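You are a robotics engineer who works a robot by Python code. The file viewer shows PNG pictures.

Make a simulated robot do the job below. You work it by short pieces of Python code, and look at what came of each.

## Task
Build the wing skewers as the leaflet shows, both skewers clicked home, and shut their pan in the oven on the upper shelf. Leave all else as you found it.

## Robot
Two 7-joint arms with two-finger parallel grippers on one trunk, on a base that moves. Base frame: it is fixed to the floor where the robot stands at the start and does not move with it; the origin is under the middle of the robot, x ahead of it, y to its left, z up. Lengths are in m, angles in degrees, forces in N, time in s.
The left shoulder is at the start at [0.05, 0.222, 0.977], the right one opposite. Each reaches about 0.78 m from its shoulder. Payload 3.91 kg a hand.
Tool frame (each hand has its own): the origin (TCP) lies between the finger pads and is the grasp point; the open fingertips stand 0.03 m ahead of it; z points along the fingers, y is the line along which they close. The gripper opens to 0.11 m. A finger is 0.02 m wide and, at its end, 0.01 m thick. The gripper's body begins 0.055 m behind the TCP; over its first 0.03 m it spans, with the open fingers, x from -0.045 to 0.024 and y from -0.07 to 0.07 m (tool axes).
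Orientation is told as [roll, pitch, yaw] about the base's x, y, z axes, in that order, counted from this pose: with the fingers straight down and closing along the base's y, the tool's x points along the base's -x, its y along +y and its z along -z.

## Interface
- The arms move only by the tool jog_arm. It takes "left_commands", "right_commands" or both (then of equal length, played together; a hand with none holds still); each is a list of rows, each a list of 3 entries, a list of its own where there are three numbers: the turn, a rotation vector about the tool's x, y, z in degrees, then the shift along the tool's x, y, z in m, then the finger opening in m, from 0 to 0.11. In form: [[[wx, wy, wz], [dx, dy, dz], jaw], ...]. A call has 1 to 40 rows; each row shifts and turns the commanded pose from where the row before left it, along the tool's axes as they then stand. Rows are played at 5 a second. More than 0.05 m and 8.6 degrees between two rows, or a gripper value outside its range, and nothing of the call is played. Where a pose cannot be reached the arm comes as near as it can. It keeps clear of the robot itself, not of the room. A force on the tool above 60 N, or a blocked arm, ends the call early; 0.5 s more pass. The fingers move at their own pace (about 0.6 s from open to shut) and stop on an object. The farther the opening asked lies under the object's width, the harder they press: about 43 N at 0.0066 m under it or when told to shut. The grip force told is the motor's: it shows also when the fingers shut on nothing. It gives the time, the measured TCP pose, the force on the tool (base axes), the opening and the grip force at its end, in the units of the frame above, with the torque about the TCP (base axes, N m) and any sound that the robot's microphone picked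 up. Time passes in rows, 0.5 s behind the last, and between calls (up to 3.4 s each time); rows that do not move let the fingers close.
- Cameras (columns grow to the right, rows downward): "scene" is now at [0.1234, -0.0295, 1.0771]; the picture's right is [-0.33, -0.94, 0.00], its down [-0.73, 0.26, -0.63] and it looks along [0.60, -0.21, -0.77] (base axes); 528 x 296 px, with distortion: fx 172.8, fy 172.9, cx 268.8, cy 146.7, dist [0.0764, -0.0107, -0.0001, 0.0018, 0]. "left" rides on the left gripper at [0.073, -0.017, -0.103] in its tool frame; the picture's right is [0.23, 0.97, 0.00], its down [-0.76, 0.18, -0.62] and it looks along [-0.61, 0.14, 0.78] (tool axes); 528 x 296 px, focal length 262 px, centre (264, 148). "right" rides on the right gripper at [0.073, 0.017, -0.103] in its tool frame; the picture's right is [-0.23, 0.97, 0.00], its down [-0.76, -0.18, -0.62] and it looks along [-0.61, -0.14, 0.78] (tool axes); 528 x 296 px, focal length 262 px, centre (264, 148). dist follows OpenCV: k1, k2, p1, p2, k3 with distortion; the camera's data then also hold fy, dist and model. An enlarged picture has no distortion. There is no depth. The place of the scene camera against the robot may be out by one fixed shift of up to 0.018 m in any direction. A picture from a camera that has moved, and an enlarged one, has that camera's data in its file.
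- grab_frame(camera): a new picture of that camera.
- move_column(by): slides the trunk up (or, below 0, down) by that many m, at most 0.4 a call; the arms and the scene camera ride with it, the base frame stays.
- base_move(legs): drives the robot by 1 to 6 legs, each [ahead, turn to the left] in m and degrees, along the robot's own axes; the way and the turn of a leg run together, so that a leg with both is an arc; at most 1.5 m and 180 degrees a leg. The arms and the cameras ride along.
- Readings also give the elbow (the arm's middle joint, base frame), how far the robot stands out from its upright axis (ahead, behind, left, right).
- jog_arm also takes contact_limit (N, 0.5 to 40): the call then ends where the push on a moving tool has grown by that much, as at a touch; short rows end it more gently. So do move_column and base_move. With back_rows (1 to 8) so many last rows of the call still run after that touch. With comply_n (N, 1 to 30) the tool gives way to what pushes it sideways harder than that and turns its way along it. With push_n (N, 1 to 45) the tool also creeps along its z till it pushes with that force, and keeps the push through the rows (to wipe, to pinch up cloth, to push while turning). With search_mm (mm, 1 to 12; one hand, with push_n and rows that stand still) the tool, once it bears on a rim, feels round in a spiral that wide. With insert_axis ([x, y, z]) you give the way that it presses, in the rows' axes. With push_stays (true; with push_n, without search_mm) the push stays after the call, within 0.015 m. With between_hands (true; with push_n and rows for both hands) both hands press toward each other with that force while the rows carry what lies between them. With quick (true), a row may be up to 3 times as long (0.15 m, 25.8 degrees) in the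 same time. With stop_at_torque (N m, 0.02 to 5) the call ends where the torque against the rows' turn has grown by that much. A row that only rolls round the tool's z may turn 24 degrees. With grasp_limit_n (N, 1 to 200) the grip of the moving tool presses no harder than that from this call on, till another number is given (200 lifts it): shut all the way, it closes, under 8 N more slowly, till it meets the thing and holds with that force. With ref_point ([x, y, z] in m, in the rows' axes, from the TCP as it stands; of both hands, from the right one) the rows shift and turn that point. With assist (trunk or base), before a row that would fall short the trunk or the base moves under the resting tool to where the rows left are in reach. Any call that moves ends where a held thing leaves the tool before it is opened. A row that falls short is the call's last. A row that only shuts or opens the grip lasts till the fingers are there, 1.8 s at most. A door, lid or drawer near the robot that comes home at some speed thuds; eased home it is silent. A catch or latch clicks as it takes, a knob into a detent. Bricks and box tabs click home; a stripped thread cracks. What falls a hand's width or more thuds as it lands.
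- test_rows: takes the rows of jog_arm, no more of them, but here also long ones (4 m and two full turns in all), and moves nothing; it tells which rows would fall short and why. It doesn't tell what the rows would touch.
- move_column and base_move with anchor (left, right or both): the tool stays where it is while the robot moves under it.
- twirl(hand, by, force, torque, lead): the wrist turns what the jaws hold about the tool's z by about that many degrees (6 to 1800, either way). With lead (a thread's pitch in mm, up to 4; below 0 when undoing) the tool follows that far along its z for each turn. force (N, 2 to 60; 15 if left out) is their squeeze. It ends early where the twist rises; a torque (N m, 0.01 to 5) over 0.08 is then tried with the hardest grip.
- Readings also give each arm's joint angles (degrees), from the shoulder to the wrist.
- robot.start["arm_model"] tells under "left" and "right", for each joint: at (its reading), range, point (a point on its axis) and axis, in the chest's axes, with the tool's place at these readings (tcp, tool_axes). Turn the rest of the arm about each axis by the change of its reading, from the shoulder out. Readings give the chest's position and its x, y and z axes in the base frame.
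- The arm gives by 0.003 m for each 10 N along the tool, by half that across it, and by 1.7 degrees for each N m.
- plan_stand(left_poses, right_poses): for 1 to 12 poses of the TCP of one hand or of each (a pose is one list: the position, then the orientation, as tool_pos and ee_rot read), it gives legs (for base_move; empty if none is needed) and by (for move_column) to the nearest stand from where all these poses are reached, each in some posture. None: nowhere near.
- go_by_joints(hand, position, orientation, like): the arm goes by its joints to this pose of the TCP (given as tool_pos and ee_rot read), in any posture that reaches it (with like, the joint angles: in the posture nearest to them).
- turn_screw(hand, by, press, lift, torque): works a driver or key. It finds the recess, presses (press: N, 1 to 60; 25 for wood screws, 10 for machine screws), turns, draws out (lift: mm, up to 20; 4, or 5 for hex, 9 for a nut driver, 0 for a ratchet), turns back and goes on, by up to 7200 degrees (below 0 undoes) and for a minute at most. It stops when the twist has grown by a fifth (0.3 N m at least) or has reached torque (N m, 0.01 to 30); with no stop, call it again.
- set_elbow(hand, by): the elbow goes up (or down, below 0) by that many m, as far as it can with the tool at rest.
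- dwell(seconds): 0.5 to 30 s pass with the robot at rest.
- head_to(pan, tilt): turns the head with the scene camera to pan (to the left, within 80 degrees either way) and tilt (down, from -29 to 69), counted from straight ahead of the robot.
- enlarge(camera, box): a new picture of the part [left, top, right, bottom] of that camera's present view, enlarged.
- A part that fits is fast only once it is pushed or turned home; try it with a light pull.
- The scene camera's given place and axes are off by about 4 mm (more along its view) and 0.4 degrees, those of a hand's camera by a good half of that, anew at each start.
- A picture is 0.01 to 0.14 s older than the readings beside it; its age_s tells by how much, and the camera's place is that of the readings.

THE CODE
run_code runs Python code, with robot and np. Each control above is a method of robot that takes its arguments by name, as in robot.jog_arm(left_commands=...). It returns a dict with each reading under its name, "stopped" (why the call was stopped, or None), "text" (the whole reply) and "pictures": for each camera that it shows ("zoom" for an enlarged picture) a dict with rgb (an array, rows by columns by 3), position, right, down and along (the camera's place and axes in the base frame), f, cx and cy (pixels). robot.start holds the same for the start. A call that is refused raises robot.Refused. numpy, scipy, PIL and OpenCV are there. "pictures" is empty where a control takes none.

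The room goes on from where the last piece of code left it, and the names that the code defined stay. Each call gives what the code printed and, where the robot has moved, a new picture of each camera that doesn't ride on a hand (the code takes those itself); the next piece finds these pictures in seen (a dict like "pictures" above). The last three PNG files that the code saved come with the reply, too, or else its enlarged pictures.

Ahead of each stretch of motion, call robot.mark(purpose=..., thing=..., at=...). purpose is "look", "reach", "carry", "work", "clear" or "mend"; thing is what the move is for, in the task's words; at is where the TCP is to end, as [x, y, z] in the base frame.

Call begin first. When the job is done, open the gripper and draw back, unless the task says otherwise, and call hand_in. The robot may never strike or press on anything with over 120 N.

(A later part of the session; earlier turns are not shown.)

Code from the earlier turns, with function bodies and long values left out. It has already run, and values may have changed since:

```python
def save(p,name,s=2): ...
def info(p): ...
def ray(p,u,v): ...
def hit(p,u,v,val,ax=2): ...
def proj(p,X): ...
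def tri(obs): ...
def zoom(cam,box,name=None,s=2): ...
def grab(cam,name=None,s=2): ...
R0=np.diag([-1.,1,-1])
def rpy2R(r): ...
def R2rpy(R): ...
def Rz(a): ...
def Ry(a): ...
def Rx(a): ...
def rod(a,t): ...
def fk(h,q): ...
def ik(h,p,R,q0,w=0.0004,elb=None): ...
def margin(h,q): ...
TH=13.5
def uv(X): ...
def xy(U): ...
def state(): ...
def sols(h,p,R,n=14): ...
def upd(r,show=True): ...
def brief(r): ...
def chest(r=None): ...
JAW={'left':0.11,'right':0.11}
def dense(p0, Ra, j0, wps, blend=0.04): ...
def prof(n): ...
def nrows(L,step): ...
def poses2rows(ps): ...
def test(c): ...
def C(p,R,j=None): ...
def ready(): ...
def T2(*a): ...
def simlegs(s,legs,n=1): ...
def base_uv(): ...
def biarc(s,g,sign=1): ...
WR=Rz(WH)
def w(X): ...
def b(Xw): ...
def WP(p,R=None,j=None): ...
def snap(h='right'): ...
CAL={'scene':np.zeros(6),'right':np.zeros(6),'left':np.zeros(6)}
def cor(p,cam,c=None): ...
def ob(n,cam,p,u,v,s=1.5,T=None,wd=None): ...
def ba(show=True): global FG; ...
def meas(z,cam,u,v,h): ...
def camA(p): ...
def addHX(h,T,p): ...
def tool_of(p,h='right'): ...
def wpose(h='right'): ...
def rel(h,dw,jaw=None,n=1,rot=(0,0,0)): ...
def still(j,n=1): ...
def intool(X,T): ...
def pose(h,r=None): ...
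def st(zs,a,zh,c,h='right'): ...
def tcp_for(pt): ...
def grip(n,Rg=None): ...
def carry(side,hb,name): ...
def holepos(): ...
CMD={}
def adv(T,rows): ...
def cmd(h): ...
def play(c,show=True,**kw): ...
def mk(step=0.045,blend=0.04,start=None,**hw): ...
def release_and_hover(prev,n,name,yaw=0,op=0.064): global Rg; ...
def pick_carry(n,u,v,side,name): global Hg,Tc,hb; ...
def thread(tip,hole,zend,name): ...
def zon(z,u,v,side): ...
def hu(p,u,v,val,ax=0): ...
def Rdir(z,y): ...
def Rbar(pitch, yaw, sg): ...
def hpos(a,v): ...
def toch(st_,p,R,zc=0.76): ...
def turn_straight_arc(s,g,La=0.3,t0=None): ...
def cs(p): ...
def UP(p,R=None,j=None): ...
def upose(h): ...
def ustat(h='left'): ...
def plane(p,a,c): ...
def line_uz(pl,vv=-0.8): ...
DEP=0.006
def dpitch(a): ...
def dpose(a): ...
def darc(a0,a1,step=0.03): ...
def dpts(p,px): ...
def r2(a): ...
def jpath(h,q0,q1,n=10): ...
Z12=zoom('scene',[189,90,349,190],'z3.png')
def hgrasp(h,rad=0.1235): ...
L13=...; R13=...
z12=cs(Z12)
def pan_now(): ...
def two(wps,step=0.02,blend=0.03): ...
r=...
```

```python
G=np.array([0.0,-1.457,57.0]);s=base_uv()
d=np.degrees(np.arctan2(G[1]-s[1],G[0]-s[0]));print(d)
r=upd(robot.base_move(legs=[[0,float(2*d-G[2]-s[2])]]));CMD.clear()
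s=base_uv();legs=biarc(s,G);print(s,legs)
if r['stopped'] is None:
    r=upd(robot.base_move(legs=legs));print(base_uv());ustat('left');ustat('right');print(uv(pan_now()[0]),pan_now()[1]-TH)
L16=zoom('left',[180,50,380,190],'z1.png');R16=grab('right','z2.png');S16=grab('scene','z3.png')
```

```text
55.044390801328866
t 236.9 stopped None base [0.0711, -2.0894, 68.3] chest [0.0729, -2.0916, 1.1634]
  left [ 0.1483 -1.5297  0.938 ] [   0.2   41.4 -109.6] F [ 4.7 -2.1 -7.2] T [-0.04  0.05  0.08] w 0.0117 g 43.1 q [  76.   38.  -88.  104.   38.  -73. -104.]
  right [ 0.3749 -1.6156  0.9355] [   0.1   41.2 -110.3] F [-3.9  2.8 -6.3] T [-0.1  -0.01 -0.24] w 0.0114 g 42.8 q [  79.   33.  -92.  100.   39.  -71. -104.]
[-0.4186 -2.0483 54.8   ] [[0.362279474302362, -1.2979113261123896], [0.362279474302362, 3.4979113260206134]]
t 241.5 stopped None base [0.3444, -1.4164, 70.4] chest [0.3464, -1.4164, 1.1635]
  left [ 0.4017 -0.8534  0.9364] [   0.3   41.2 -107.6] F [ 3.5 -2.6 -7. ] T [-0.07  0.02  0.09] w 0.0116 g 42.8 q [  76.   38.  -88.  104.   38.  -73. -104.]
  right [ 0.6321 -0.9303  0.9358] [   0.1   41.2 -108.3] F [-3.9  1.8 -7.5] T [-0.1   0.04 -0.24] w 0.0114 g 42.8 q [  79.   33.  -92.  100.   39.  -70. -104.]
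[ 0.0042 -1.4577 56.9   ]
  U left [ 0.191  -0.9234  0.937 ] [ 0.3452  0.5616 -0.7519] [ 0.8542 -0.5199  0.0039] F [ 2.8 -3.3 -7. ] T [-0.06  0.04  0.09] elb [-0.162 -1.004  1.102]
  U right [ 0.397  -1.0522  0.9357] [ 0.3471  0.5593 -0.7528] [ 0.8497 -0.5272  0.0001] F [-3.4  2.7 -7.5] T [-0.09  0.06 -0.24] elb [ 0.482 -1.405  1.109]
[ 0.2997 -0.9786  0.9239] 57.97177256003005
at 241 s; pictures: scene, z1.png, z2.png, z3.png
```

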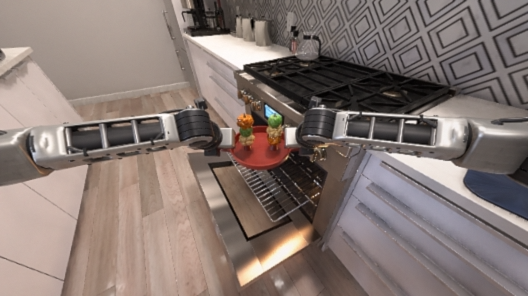

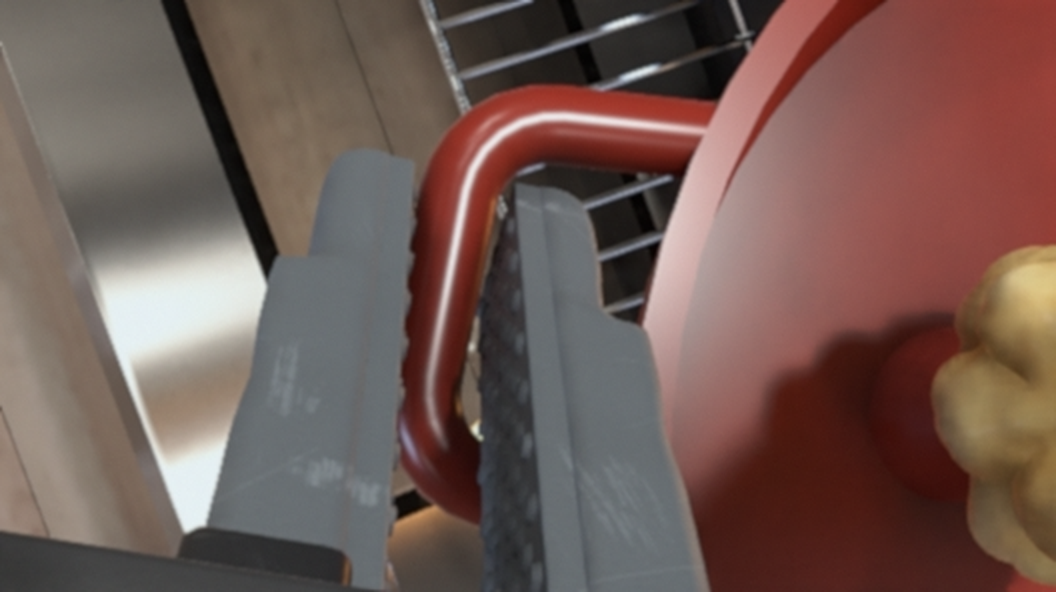

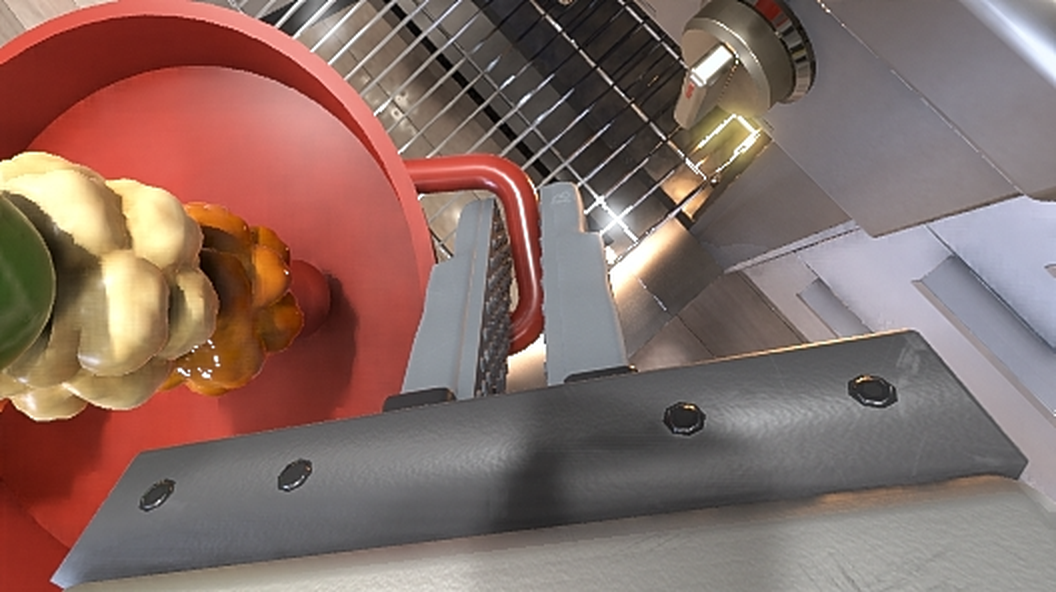

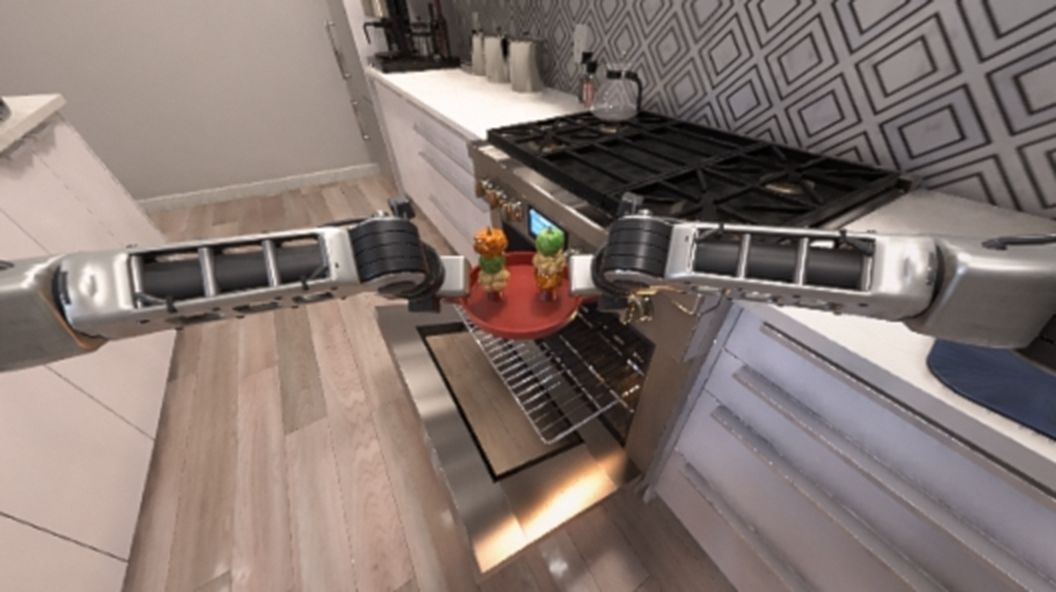

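```python
r=upd(robot.move_column(by=-0.368));CMD.clear();ustat('left');ustat('right');print(uv(pan_now()[0]),pan_now()[1]-TH)
PT=np.array([0.422,-0.895,0.548])
c=two([(xy(PT),50+TH)],0.018);test(c)
L17=grab('left','z1.png');R17=grab('right','z2.png');S17=zoom('scene',[150,60,410,220],'z3.png')
```

```text
t 246.1 stopped None base [0.3446, -1.4159, 70.4] chest [0.3463, -1.4157, 0.7981]
  left [ 0.4012 -0.8549  0.5691] [   0.3   41.2 -107.6] F [ 0.8 -0.1 -8. ] T [-0.11  0.05  0.06] w 0.0116 g 43.1 q [  76.   38.  -88.  104.   37.  -73. -104.]
  right [ 0.6305 -0.9305  0.5673] [   0.    41.  -108.3] F [-0.3  0.4 -7.1] T [-0.05 -0.01 -0.09] w 0.0114 g 42.9 q [  78.   33.  -91.  100.   39.  -71. -104.]
  U left [ 0.1906 -0.9247  0.5702] [ 0.3445  0.5622 -0.7518] [ 0.8549 -0.5187  0.0039] F [ 0.8 -0.3 -8. ] T [-0.1   0.07  0.06] elb [-0.161 -1.003  0.736]
  U right [ 0.396  -1.0517  0.5684] [ 0.3467  0.5587 -0.7534] [ 0.8495 -0.5276 -0.0004] F [-0.2  0.5 -7.1] T [-0.05  0.   -0.09] elb [ 0.48  -1.402  0.743]
[ 0.299  -0.979   0.5569] 58.28100226058923
{'left_commands': 11, 'right_commands': 11} every row is in reach
at 246 s; pictures: scene, z1.png, z2.png, z3.png
```

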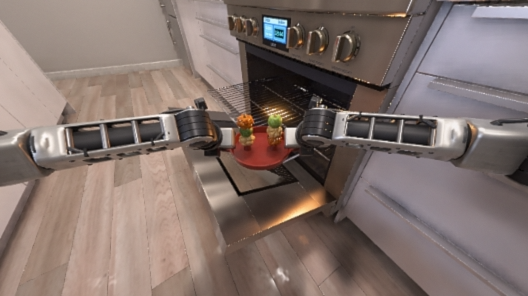

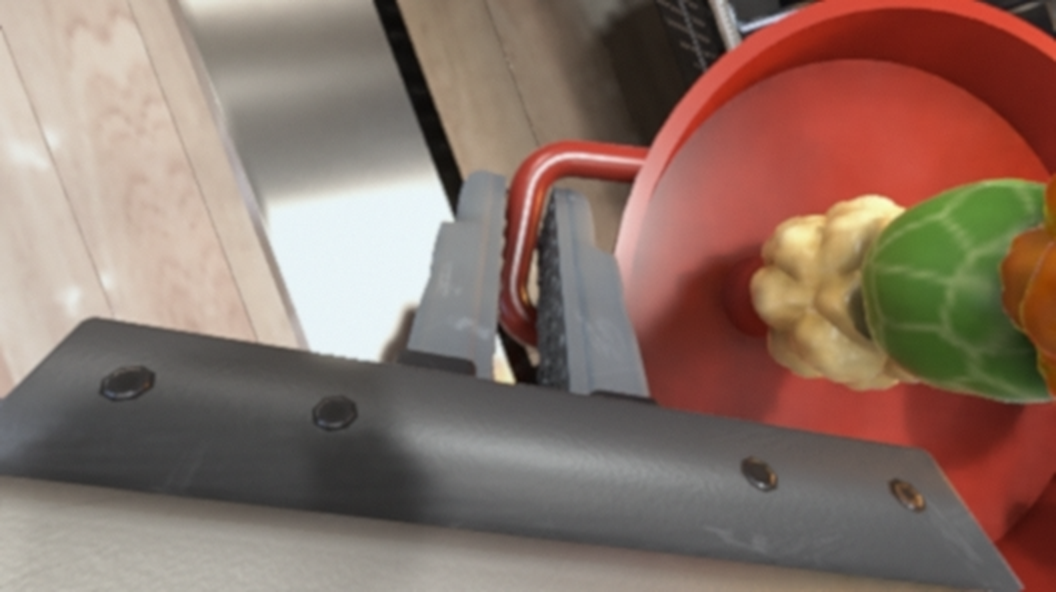

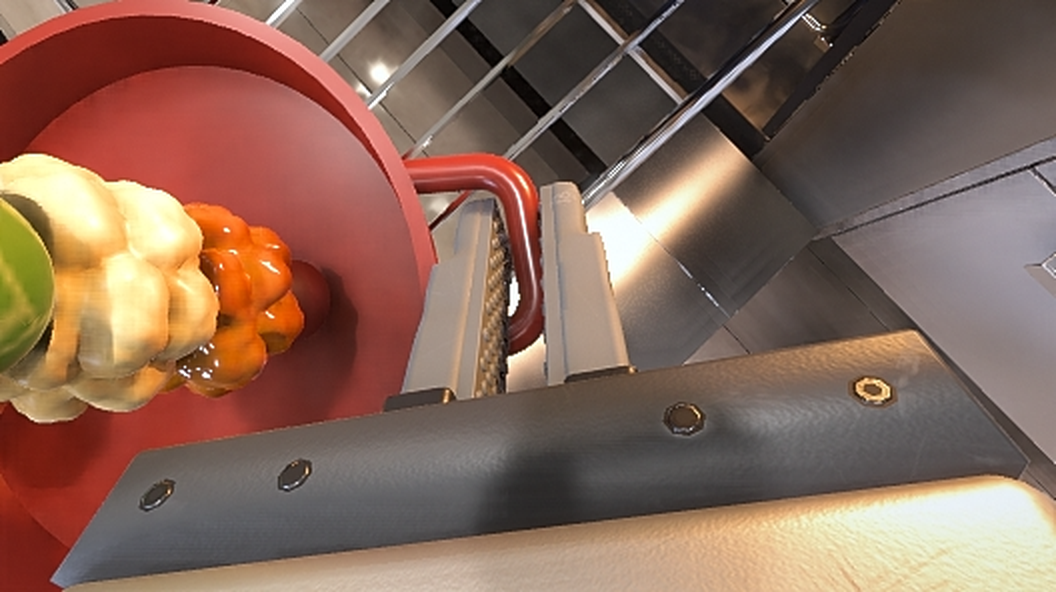

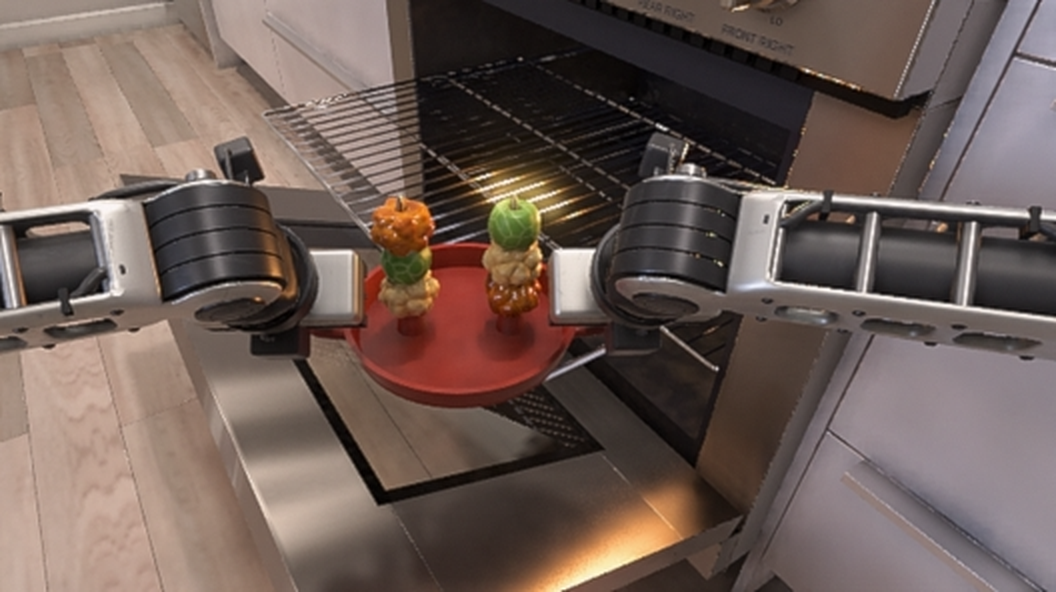

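```python
c=two([(xy([0.422,-0.895,0.551]),50+TH),(xy([0.422,-0.895,0.534]),50+TH)],0.018,0.008)
r=play(c);ustat('left');ustat('right');CMD.clear();print(uv(pan_now()[0]),pan_now()[1]-TH)
L18=grab('left','z1.png');R18=grab('right','z2.png');S18=zoom('scene',[190,60,410,195],'z3.png')
```

```text
t 248.8 stopped None base [0.3446, -1.4159, 70.4] chest [0.3465, -1.4155, 0.7981]
  left [ 0.5058 -0.7256  0.5455] [   0.1   41.4 -115.8] F [-3.   1.2 -7.6] T [-0.02  0.01 -0.04] w 0.0112 g 42.9 q [  76.   10.  -85.   47.   52.  -49. -137.]
  right [ 0.7224 -0.8347  0.5445] [  -0.2   41.2 -116.6] F [ 1.4 -0.2 -7.1] T [-0.07  0.08  0.  ] w 0.0108 g 43.6 q [  77.   23.  -89.   64.   45.  -57. -118.]
  > left joints allow a turn about the tool's z of: [40.0, -350.0]
  > right joints allow a turn about the tool's z of: [350.0, -60.0]
  U left [ 0.3218 -0.8239  0.5462] [ 0.4207  0.511  -0.7496] [ 0.7732 -0.6342  0.0016] F [-2.6  1.9 -7.6] T [-0.02  0.01 -0.04] elb [-0.023 -1.037  0.726]
  U right [ 0.5076 -0.9804  0.5448] [ 0.4227  0.5056 -0.7521] [ 0.7659 -0.6429 -0.0017] F [ 1.3 -0.5 -7.1] T [-0.05  0.09  0.  ] elb [ 0.45  -1.36   0.733]
[ 0.4217 -0.8937  0.5331] 49.89103912501309
at 249 s; pictures: scene, z1.png, z2.png, z3.png
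```

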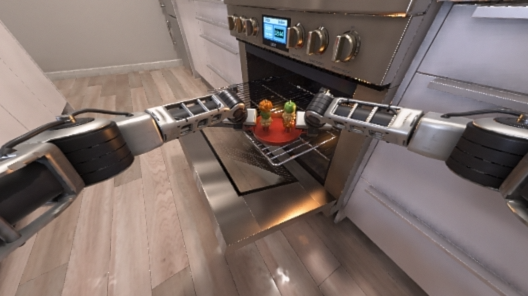

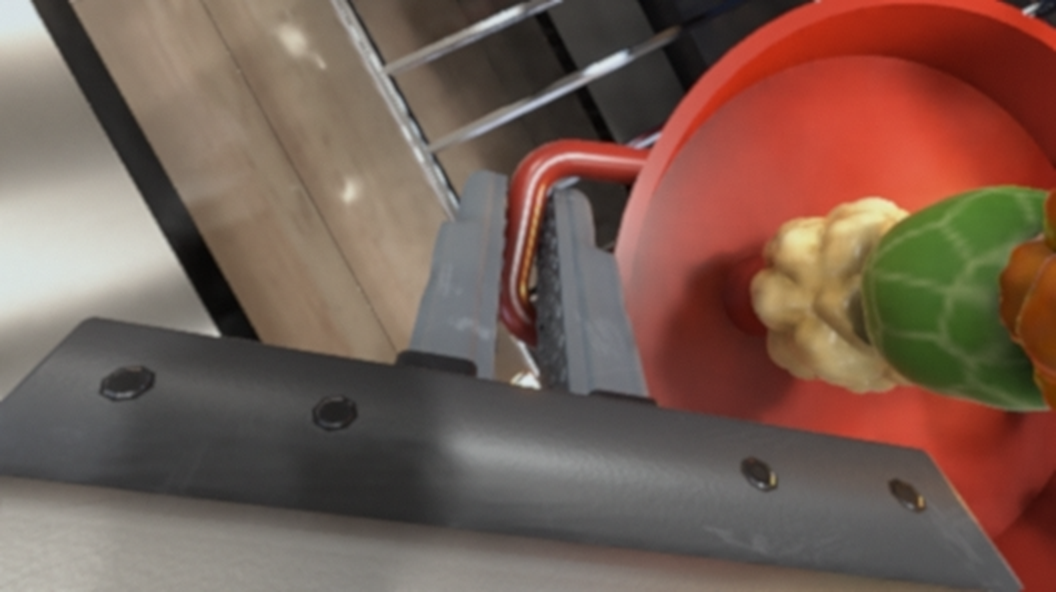

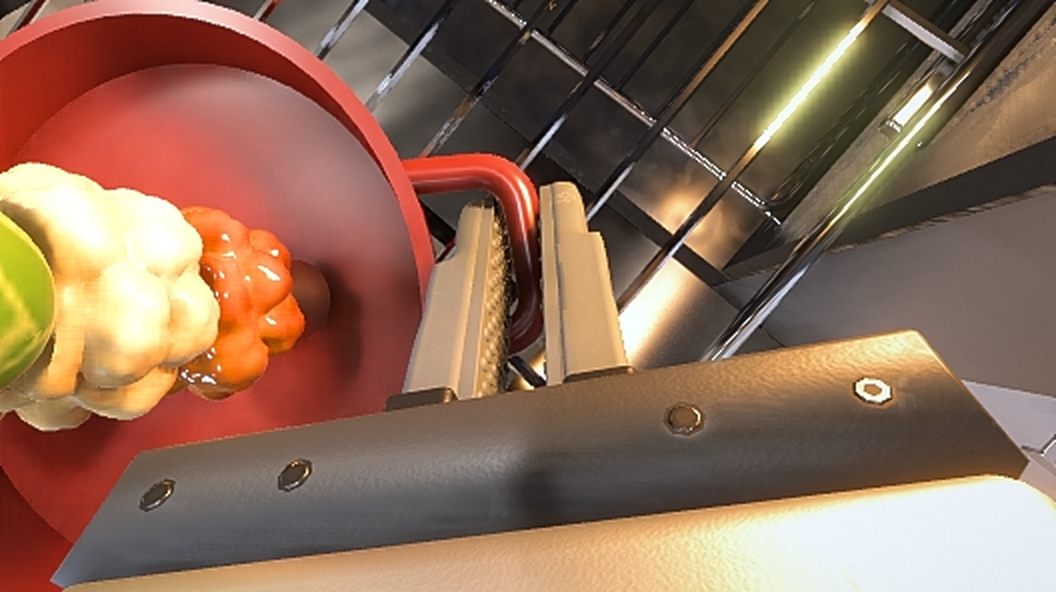

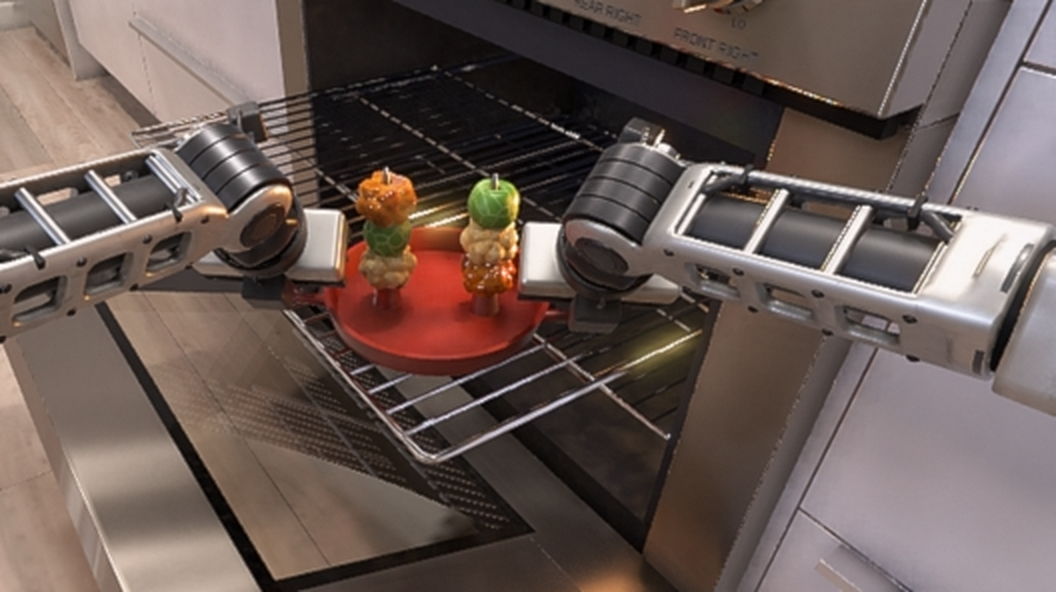

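```python
p0,_=pan_now()
c=two([(p0+xy([0.012,0,-0.002]),None),(p0+xy([0.012,0,-0.02]),None)],0.004,0.002)
r=play(c,contact_limit=6.5);ustat('left');ustat('right');CMD.clear();print(uv(pan_now()[0]),pan_now()[1]-TH)
S19=zoom('scene',[235,85,345,165],'z3.png')
```

```text
t 251.1 stopped stopped in row 9 (left hand): the force on the tool changed by as much as was asked; the commanded pose now lies on the row's line, as far along as the tool got base [0.3446, -1.4159, 70.4] chest [0.3464, -1.4158, 0.798]
  left [ 0.5165 -0.7255  0.5387] [   0.    41.1 -116.2] F [ 0.   0.6 -4.6] T [-0.21  0.17  0.11] w 0.0112 g 42.9 q [  76.    6.  -85.   40.   53.  -47. -141.]
  right [ 0.7343 -0.8337  0.5357] [  -0.2   41.  -116.6] F [ 0.6 -0.6 -4.4] T [-0.28  0.04 -0.02] w 0.0108 g 43.2 q [  76.   23.  -89.   61.   46.  -55. -120.]
  > left joints allow a turn about the tool's z of: [30.0, -350.0]
  > right joints allow a turn about the tool's z of: [350.0, -60.0]
  > stopped in row 9 (left hand): the force on the tool changed by as much as was asked; the commanded pose now lies on the row's line, as far along as the tool got
  U left [ 0.3334 -0.8251  0.5385] [ 0.4197  0.5053 -0.754 ] [ 0.7698 -0.6383  0.0006] F [ 0.1  0.6 -4.6] T [-0.16  0.21  0.11] elb [-0.002 -1.049  0.726]
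  U right [ 0.5186 -0.982   0.5372] [ 0.4192  0.5034 -0.7555] [ 0.7661 -0.6428 -0.0033] F [ 0.4 -0.7 -4.4] T [-0.26  0.1  -0.02] elb [ 0.449 -1.362  0.732]
[ 0.4329 -0.8952  0.5254] 49.721473808439455
at 251 s; pictures: scene, z3.png
```

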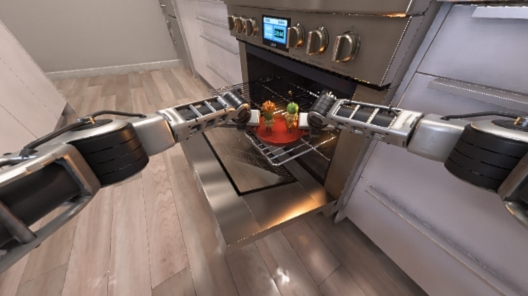

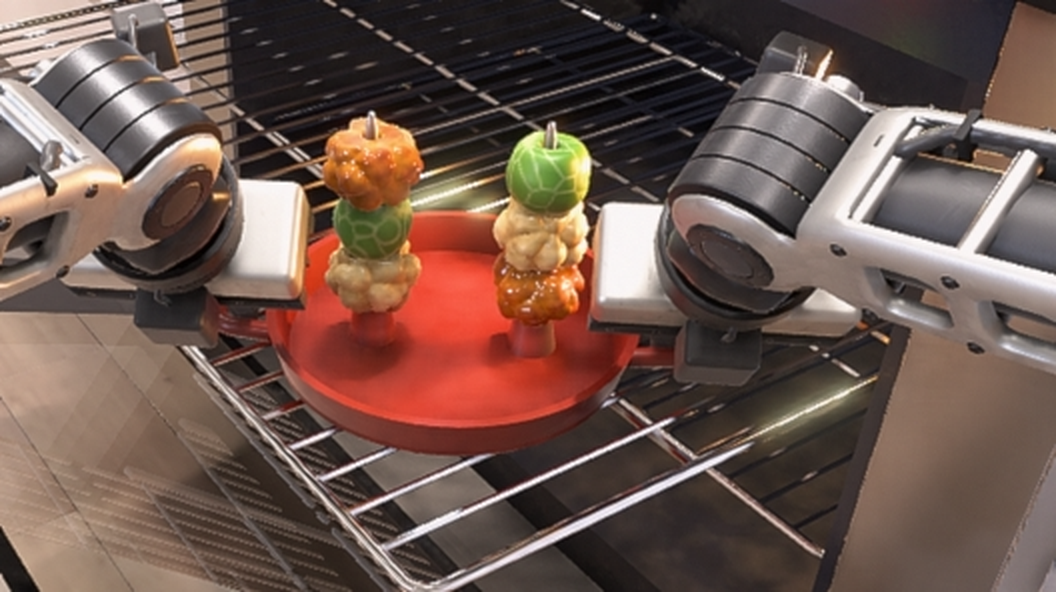

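```python
p0,_=pan_now()
c=two([(p0+[0,0,-0.006],None)],0.003)
for k in c: c[k]+=still(0.0,2)
r=play(c);ustat('left');ustat('right');CMD.clear();PAN_SET=uv(pan_now()[0]);print(PAN_SET,pan_now()[1]-TH)
```

```text
t 252.1 stopped None base [0.3461, -1.4175, 70.0] chest [0.3462, -1.4174, 0.7971]
  left [ 0.5178 -0.7245  0.5362] [   0.1   40.5 -116. ] F [-0.6  4.1  1.9] T [-0.68  0.33  0.03] w 0.0112 g 42.4 q [  76.    5.  -84.   38.   54.  -47. -142.]
  right [ 0.7339 -0.8334  0.5363] [  -0.2   40.4 -116.5] F [1.7 1.1 4.8] T [-0.71  0.24 -0.01] w 0.0108 g 42.7 q [  76.   22.  -89.   60.   47.  -55. -121.]
  > left_mean force: [-1.22, 4.16, 2.42]
  > right_mean force: [1.84, 2.22, 4.1]
  > left joints allow a turn about the tool's z of: [30.0, -340.0]
  > right joints allow a turn about the tool's z of: [350.0, -60.0]
  U left [ 0.3342 -0.8252  0.5368] [ 0.4152  0.4996 -0.7603] [ 0.7703 -0.6377  0.0016] F [-0.2  4.3  2.4] T [-0.58  0.48  0.03] elb [ 0.003 -1.048  0.725]
  U right [ 0.5197 -0.9817  0.5363] [ 0.4145  0.4973 -0.7622] [ 0.7669 -0.6418 -0.0017] F [2.3 1.7 4.1] T [-0.63  0.4  -0.01] elb [ 0.447 -1.363  0.732]
[ 0.4338 -0.8953  0.524 ] 49.845767234997
at 252 s; pictures: scene
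```

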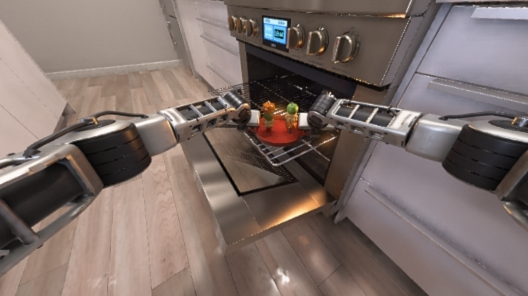

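```python
robot.mark(purpose="clear",thing="pan",at=xy([0.47,-1.04,0.572]).tolist())
def relu(h,du,jaw=None,n=1): return rel(h,WR.T@xy(du),jaw,n)
r=play({h+'_commands':relu(h,[0,0,0.0015],0.019) for h in ('left','right')});ustat('left');ustat('right');CMD.clear()
bk=-np.array([np.cos(np.radians(50)),np.sin(np.radians(50)),0])
L20=zoom('left',[180,50,380,190],'z1.png');R20=zoom('right',[150,50,350,190],'z2.png')
if max(np.linalg.norm(r[h+'_contact_force']) for h in ('left','right'))<4:
    c=mk(step=0.012,blend=0.005,**{h:[UP(uv(cmd(h)[0])+bk*0.017+[0,0,0.031])] for h in ('left','right')})
    r=play(c,contact_limit=5);ustat('left');ustat('right')
S20=zoom('scene',[235,85,345,165],'z3.png')
```

```text
t 252.8 stopped None base [0.3461, -1.4177, 70.0] chest [0.3463, -1.4177, 0.797]
  left [ 0.5201 -0.7246  0.5367] [   0.4   41.6 -116.3] F [ 1.5 -1.4  2.6] T [-0.05 -0.08  0.  ] w 0.0193 g 0.9 q [  76.    5.  -84.   39.   53.  -46. -141.]
  right [ 0.7334 -0.8329  0.5333] [  -0.2   41.3 -116.5] F [-0.6  0.3  0.6] T [ 0.01  0.02 -0.05] w 0.0192 g 0.0 q [  76.   22.  -89.   61.   45.  -54. -120.]
  > left joints allow a turn about the tool's z of: [30.0, -340.0]
  > right joints allow a turn about the tool's z of: [350.0, -60.0]
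  U left [ 0.3363 -0.8264  0.5363] [ 0.4294  0.5055 -0.7484] [ 0.7657 -0.6432  0.0049] F [ 1.1 -1.7  2.6] T [-0.07 -0.07  0.  ] elb [ 0.002 -1.051  0.723]
  U right [ 0.5187 -0.9817  0.5338] [ 0.4213  0.5075 -0.7516] [ 0.7677 -0.6408 -0.0023] F [-0.5  0.4  0.6] T [ 0.01  0.02 -0.05] elb [ 0.45  -1.363  0.725]
t 254.7 stopped None base [0.3461, -1.4176, 70.0] chest [0.3464, -1.4174, 0.797]
  left [ 0.5113 -0.7398  0.5662] [  -0.1   41.6 -116.2] F [-0.1 -0.1 -0.8] T [-0.01  0.02  0.01] w 0.0191 g 0.0 q [  78.   12.  -85.   53.   50.  -53. -134.]
  right [ 0.7274 -0.8487  0.5641] [  -0.2   41.3 -116.6] F [-0.4 -0.2 -0.6] T [ 0.03  0.02 -0.02] w 0.0192 g 0.0 q [  78.   26.  -88.   70.   45.  -60. -117.]
  > left joints allow a turn about the tool's z of: [40.0, -350.0]
  > right joints allow a turn about the tool's z of: [350.0, -60.0]
  U left [ 0.3247 -0.8394  0.5662] [ 0.4232  0.5108 -0.7483] [ 0.7701 -0.638   0.    ] F [-0.1 -0.1 -0.8] T [-0.01  0.02  0.01] elb [-0.026 -1.028  0.737]
  U right [ 0.5093 -0.9948  0.5647] [ 0.4218  0.5069 -0.7517] [ 0.7663 -0.6424 -0.0032] F [-0.4 -0.1 -0.6] T [ 0.03  0.01 -0.02] elb [ 0.459 -1.375  0.742]
at 255 s; pictures: scene, z1.png, z2.png, z3.png
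```

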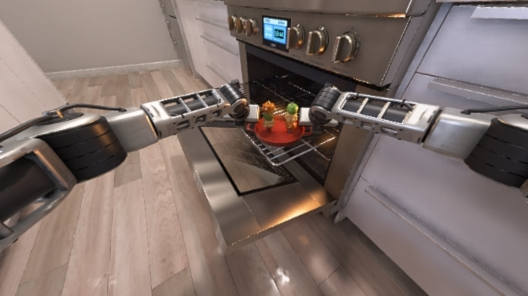

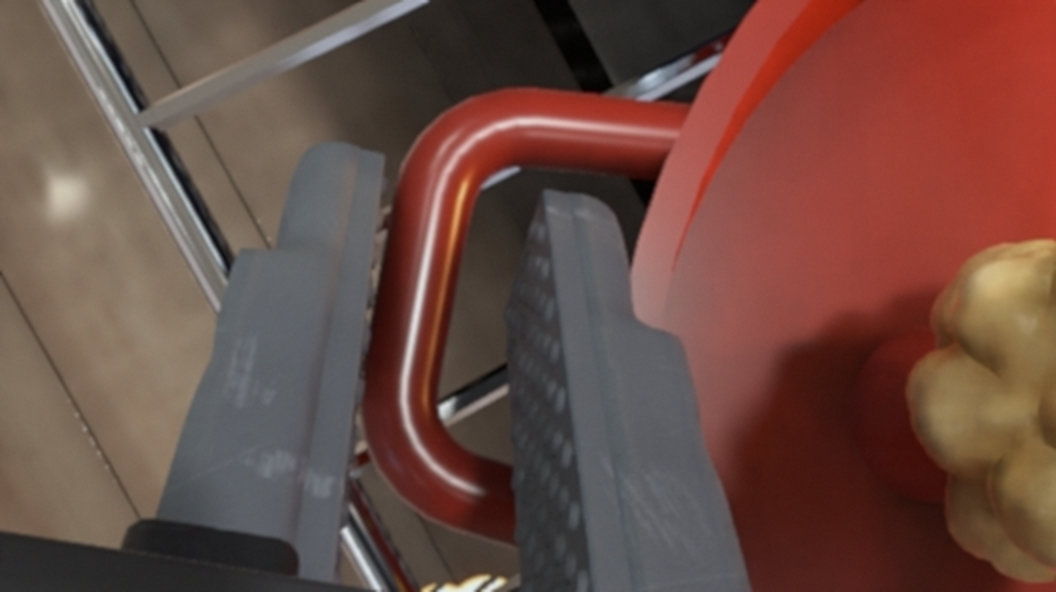

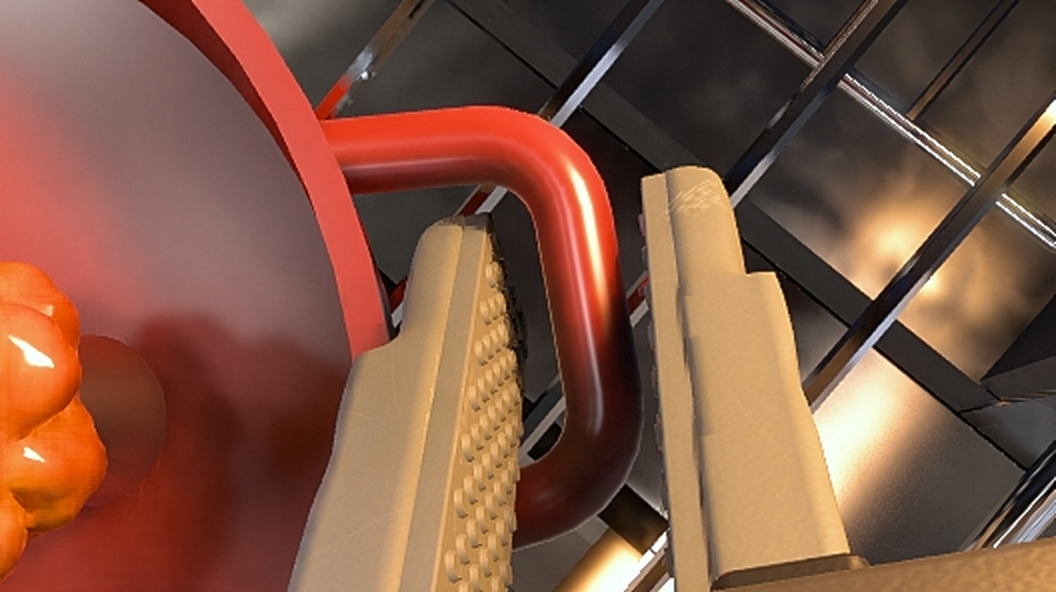

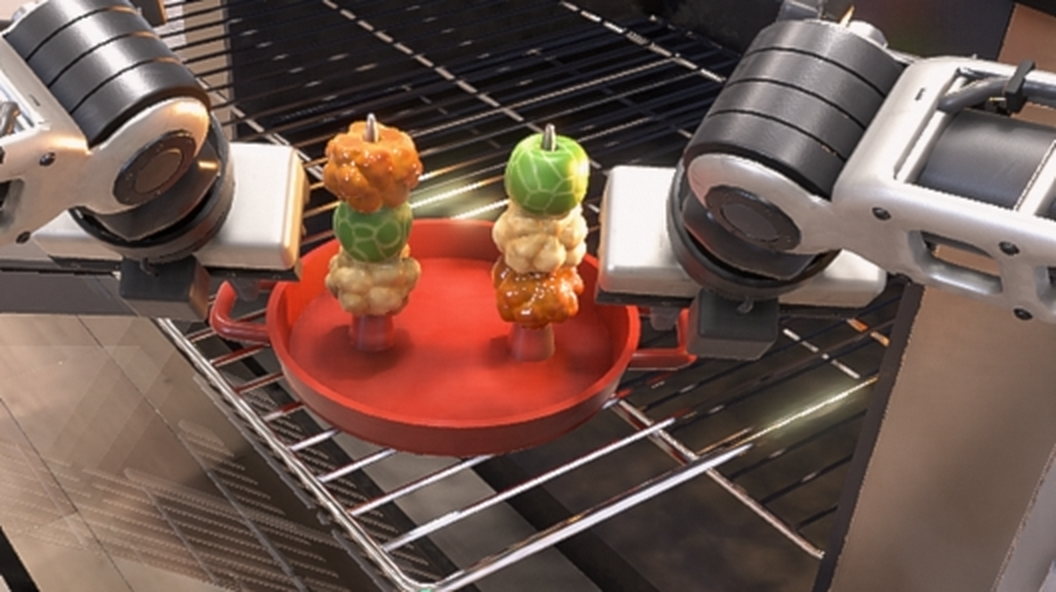

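```python
Rpush=Rz(25)@Rz(180)@Ry(68)@R0;print(Rpush[:,2])
ZP=0.4995+0.03*np.sin(np.radians(22));VP=-0.982
def wl():
    pl=uv(cmd('left')[0])
    return [UP(pl+bk*0.06+[-0.015,0.005,0.008]),UP([0.10,-0.96,0.55],Rbar(18,15,1),0.04),UP([0.012,-1.005,0.48],Rbar(12,6,1),0.05),UP([0.012,-1.018,0.325],Rbar(6,5,1),0.05)]
def wr_():
    pr=uv(cmd('right')[0])
    return [UP(pr+bk*0.10+[0,0,0.002]),UP([0.29,-1.06,0.555],Rz(35)@Rz(180)@Ry(58)@R0,0.0),UP([0.24,-1.0,0.52],Rpush,0.0),UP([0.25,VP,ZP],Rpush,0.0)]
c=mk(step=0.04,blend=0.03,left=wl(),right=wr_());t=test(c)
t=test(mk(step=0.045,blend=0.03,left=wl(),right=wr_()+[UP([0.585,VP-0.003,ZP])]))
HG=np.array([0.553,-1.012,0.204]);BAR=np.array([0.485,-1.012,0.6575])
def dpose(a,sg=1):
    R=Rbar(dpitch(a),5,sg);p=HG+Ry(-a)@(BAR-HG);p[1]+=0.009*(0.485-p[0]);return p+R[:,2]*DEP,R
DEP=0.003
print(dpose(69.3)[0])
t=test(mk(step=0.049,blend=0.02,left=wl()+[UP(*dpose(a)) for a in np.linspace(69,0,12)]))
```

```text
[ 0.8403  0.3918 -0.3746]
{'left_commands': 22, 'right_commands': 22} every row is in reach
{'left_commands': 20, 'right_commands': 20} every row is in reach
[ 0.1077 -1.0083  0.3005]
{'left_commands': 32} left hand would fall short: row 31, 32 (row 31: the arm would meet the other arm; short by 0.03 m and 1.0 degrees; the last pose is in reach with the trunk moved by 0.1 m; with assist the robot looks for a place from which the rows are in reach)
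at 255 s; pictures: scene
```

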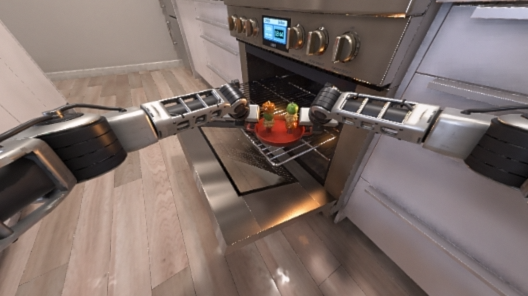

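```python
robot.mark(purpose="reach",thing="upper shelf",at=xy([0.276,VP,ZP]).tolist())
r=play(c);ustat('left');ustat('right')
L21=grab('left','z1.png');R21=grab('right','z2.png');S21=zoom('scene',[225,75,365,180],'z3.png')
```

```text
t 259.6 stopped None base [0.3461, -1.4176, 70.0] chest [0.3457, -1.4178, 0.7975]
  left [ 0.2477 -0.9891  0.3228] [ 84.    0.4 -71.3] F [-1.2 -0.2  0.6] T [ 0.   -0.02  0.01] w 0.0492 g 0.1 q [ 12.  46. -67.  61.  19.  55. -70.]
  right [ 0.4723 -0.895   0.5085] [  -0.4   68.3 -141.9] F [-0.6 -0.8 -0.5] T [ 0.   -0.05 -0.04] w 0.0 g 31.2 q [  64.  -19. -102.   50.    8.  -98.  -67.]
  > left joints allow a turn about the tool's z of: [130.0, -260.0]
  > right joints allow a turn about the tool's z of: [170.0, -110.0]
  U left [ 0.0105 -1.0199  0.3228] [ 0.9905  0.0906 -0.1038] [0.1039 0.0038 0.9946] F [-1.2  0.1  0.6] T [-0.   -0.02  0.01] elb [-0.293 -1.139  0.587]
  U right [ 0.2511 -0.9803  0.5097] [ 0.8418  0.3916 -0.3714] [ 0.4209 -0.9071 -0.0025] F [-0.8 -0.6 -0.5] T [-0.01 -0.05 -0.04] elb [ 0.257 -1.269  0.671]
at 260 s; pictures: scene, z1.png, z2.png, z3.png
```

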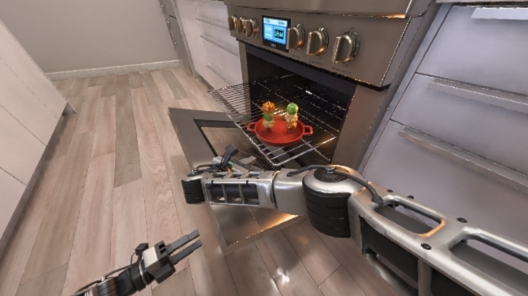

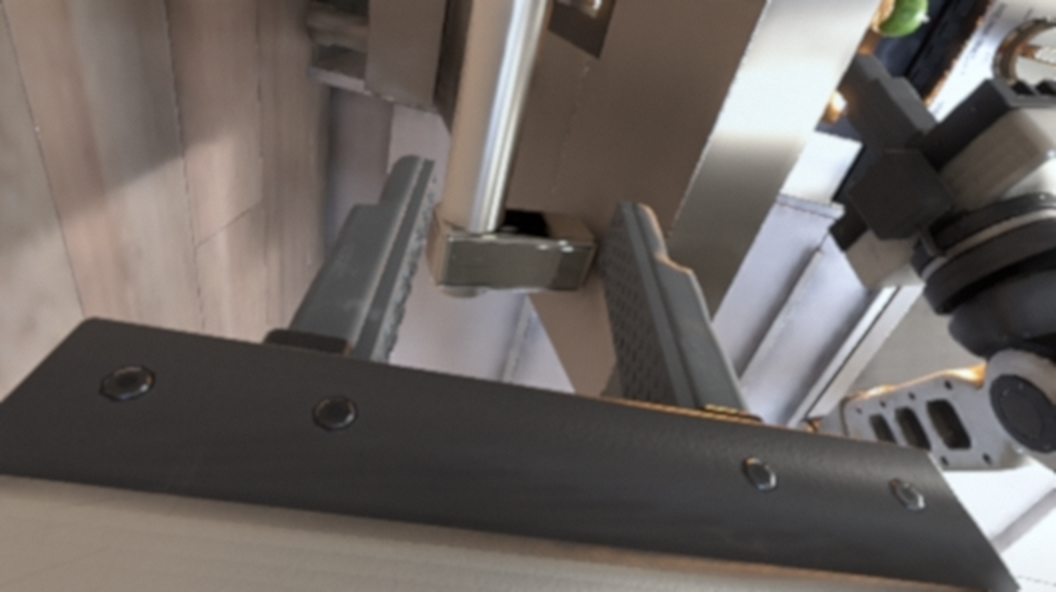

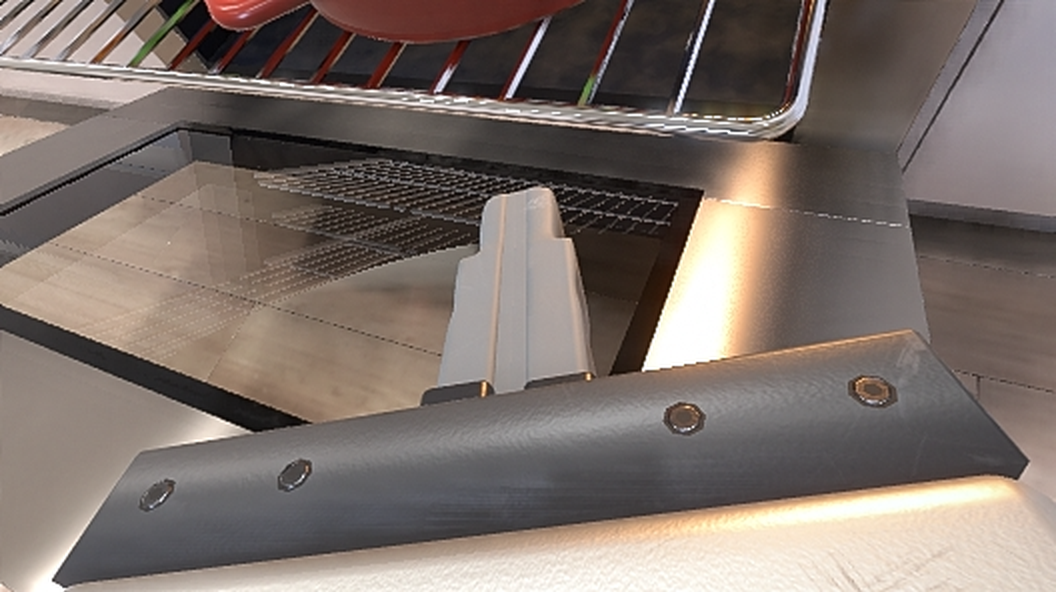

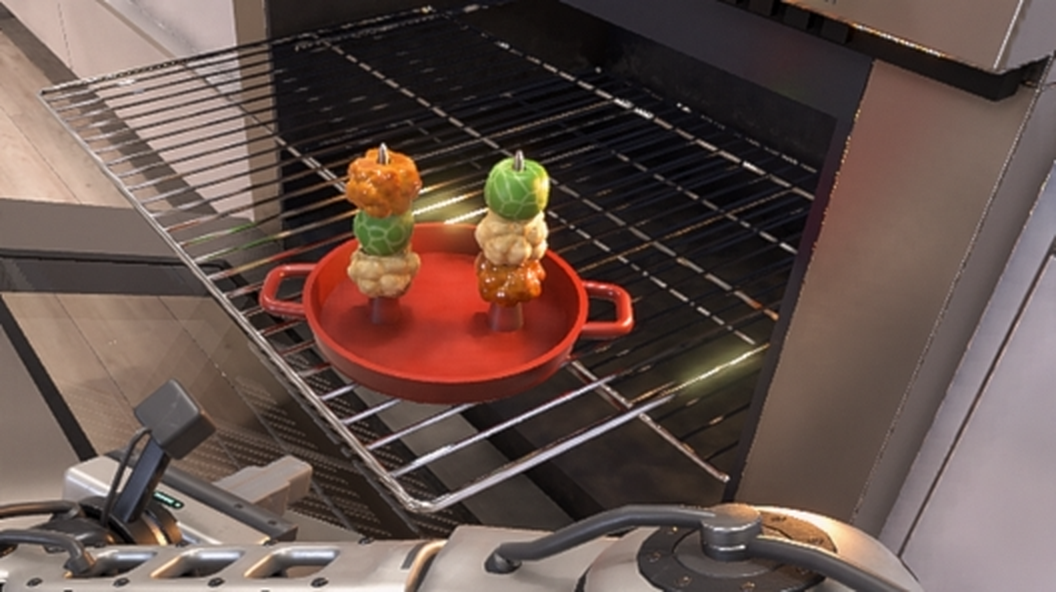

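```python
s_=line_uz([plane(cor(R21,'right'),(300,90),(700,128)),plane(cs(S21),(200,277),(400,497))],-0.97);print(s_)
robot.mark(purpose="work",thing="upper shelf",at=xy([0.577,VP-0.003,ZP]).tolist())
if abs(s_[0][1]-0.4995)<0.006:
    p0=uv(cmd('right')[0])
    c=mk(step=0.012,right=[UP([0.585,p0[1]-0.003,ZP+0.001])]);t=test(c)
    if 'every row' in t['text']:
        r=play(c,contact_limit=14);ustat('right')
R22=grab('right','z2.png');S22=zoom('scene',[245,60,405,180],'z3.png')
```

```text
(array([0.2958, 0.5244]), array([-0., -0.]), [array([-0.702,  0.009, -0.712]), array([-0.877,  0.01 , -0.481])])
at 260 s; pictures: z2.png, z3.png
```

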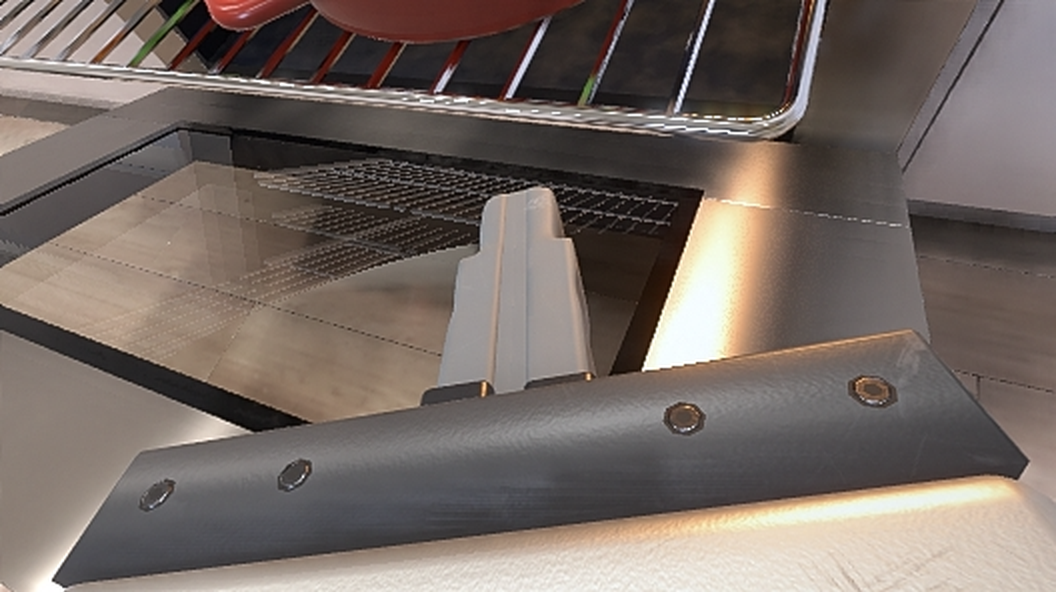

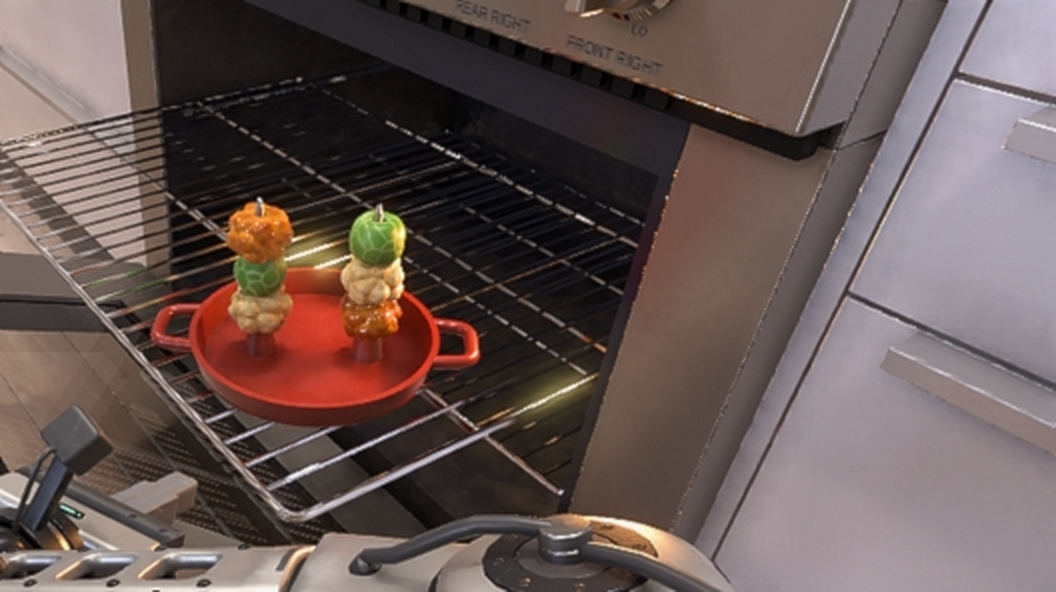

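```python
print('L18',hu(cor(L18,'left'),337,0,0.5,2),hu(cor(L18,'left'),455,215,0.5,2))
print('L20',hu(cor(L20,'left'),55,0,0.5,2),hu(cor(L20,'left'),222,290,0.5,2))
print('R21',hu(cor(R21,'right'),300,90,0.5,2),hu(cor(R21,'right'),700,128,0.5,2),hu(cor(R21,'right'),815,10,0.5,2))
print('S21',hu(cs(S21),200,277,0.5,2),hu(cs(S21),400,497,0.5,2),hu(cs(S21),740,360,0.5,2),hu(cs(S21),873,60,0.588,0))
T=pose('right');X=[T[0]+T[1]@np.array([a,s,0.03]) for a,s in [(0.0095,-0.01),(0.0095,0.01),(-0.0095,0.01)]]
print(proj(cs(S21),X)*2,proj(cor(R21,'right'),X)*2,uv(X))
print(line_uz([plane(cor(R21,'right'),(300,90),(700,128)),plane(cor(L20,'left'),(55,0),(222,290))],-0.85))
Rz22=zoom('right',[200,20,340,110],'z1.png');Sz22=zoom('scene',[245,140,295,175],'z2.png');print(proj(cs(Sz22),X)*2)
```

```text
L18 [ 0.3195 -0.7181  0.5   ] [ 0.3188 -0.7966  0.5   ]
L20 [ 0.319  -0.7542  0.5   ] [ 0.3189 -0.8012  0.5   ]
R21 [ 0.322  -0.8515  0.5   ] [ 0.32   -1.0105  0.5   ] [ 0.3762 -1.0359  0.5   ]
S21 [ 0.3116 -0.7447  0.5   ] [ 0.3086 -1.0201  0.5   ] [ 0.5713 -1.0378  0.5   ] [ 0.588  -1.0542  0.705 ]
[[295.2897 447.6378]
 [323.0143 459.904 ]
 [317.3893 488.6017]] [[484.3191 204.6177]
 [551.684  190.3702]
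 [564.1777 245.1481]] [[ 0.2753 -0.958   0.5074]
 [ 0.2838 -0.9761  0.5073]
 [ 0.2773 -0.9791  0.4897]]
(array([0.3187, 0.5033]), array([0., 0.]), [array([-0.702,  0.009, -0.712]), array([-1.   ,  0.002, -0.024])])
[[243.0732 245.6187]
 [325.3144 282.0048]
 [308.6288 367.1323]]
at 260 s; pictures: z1.png, z2.png
```

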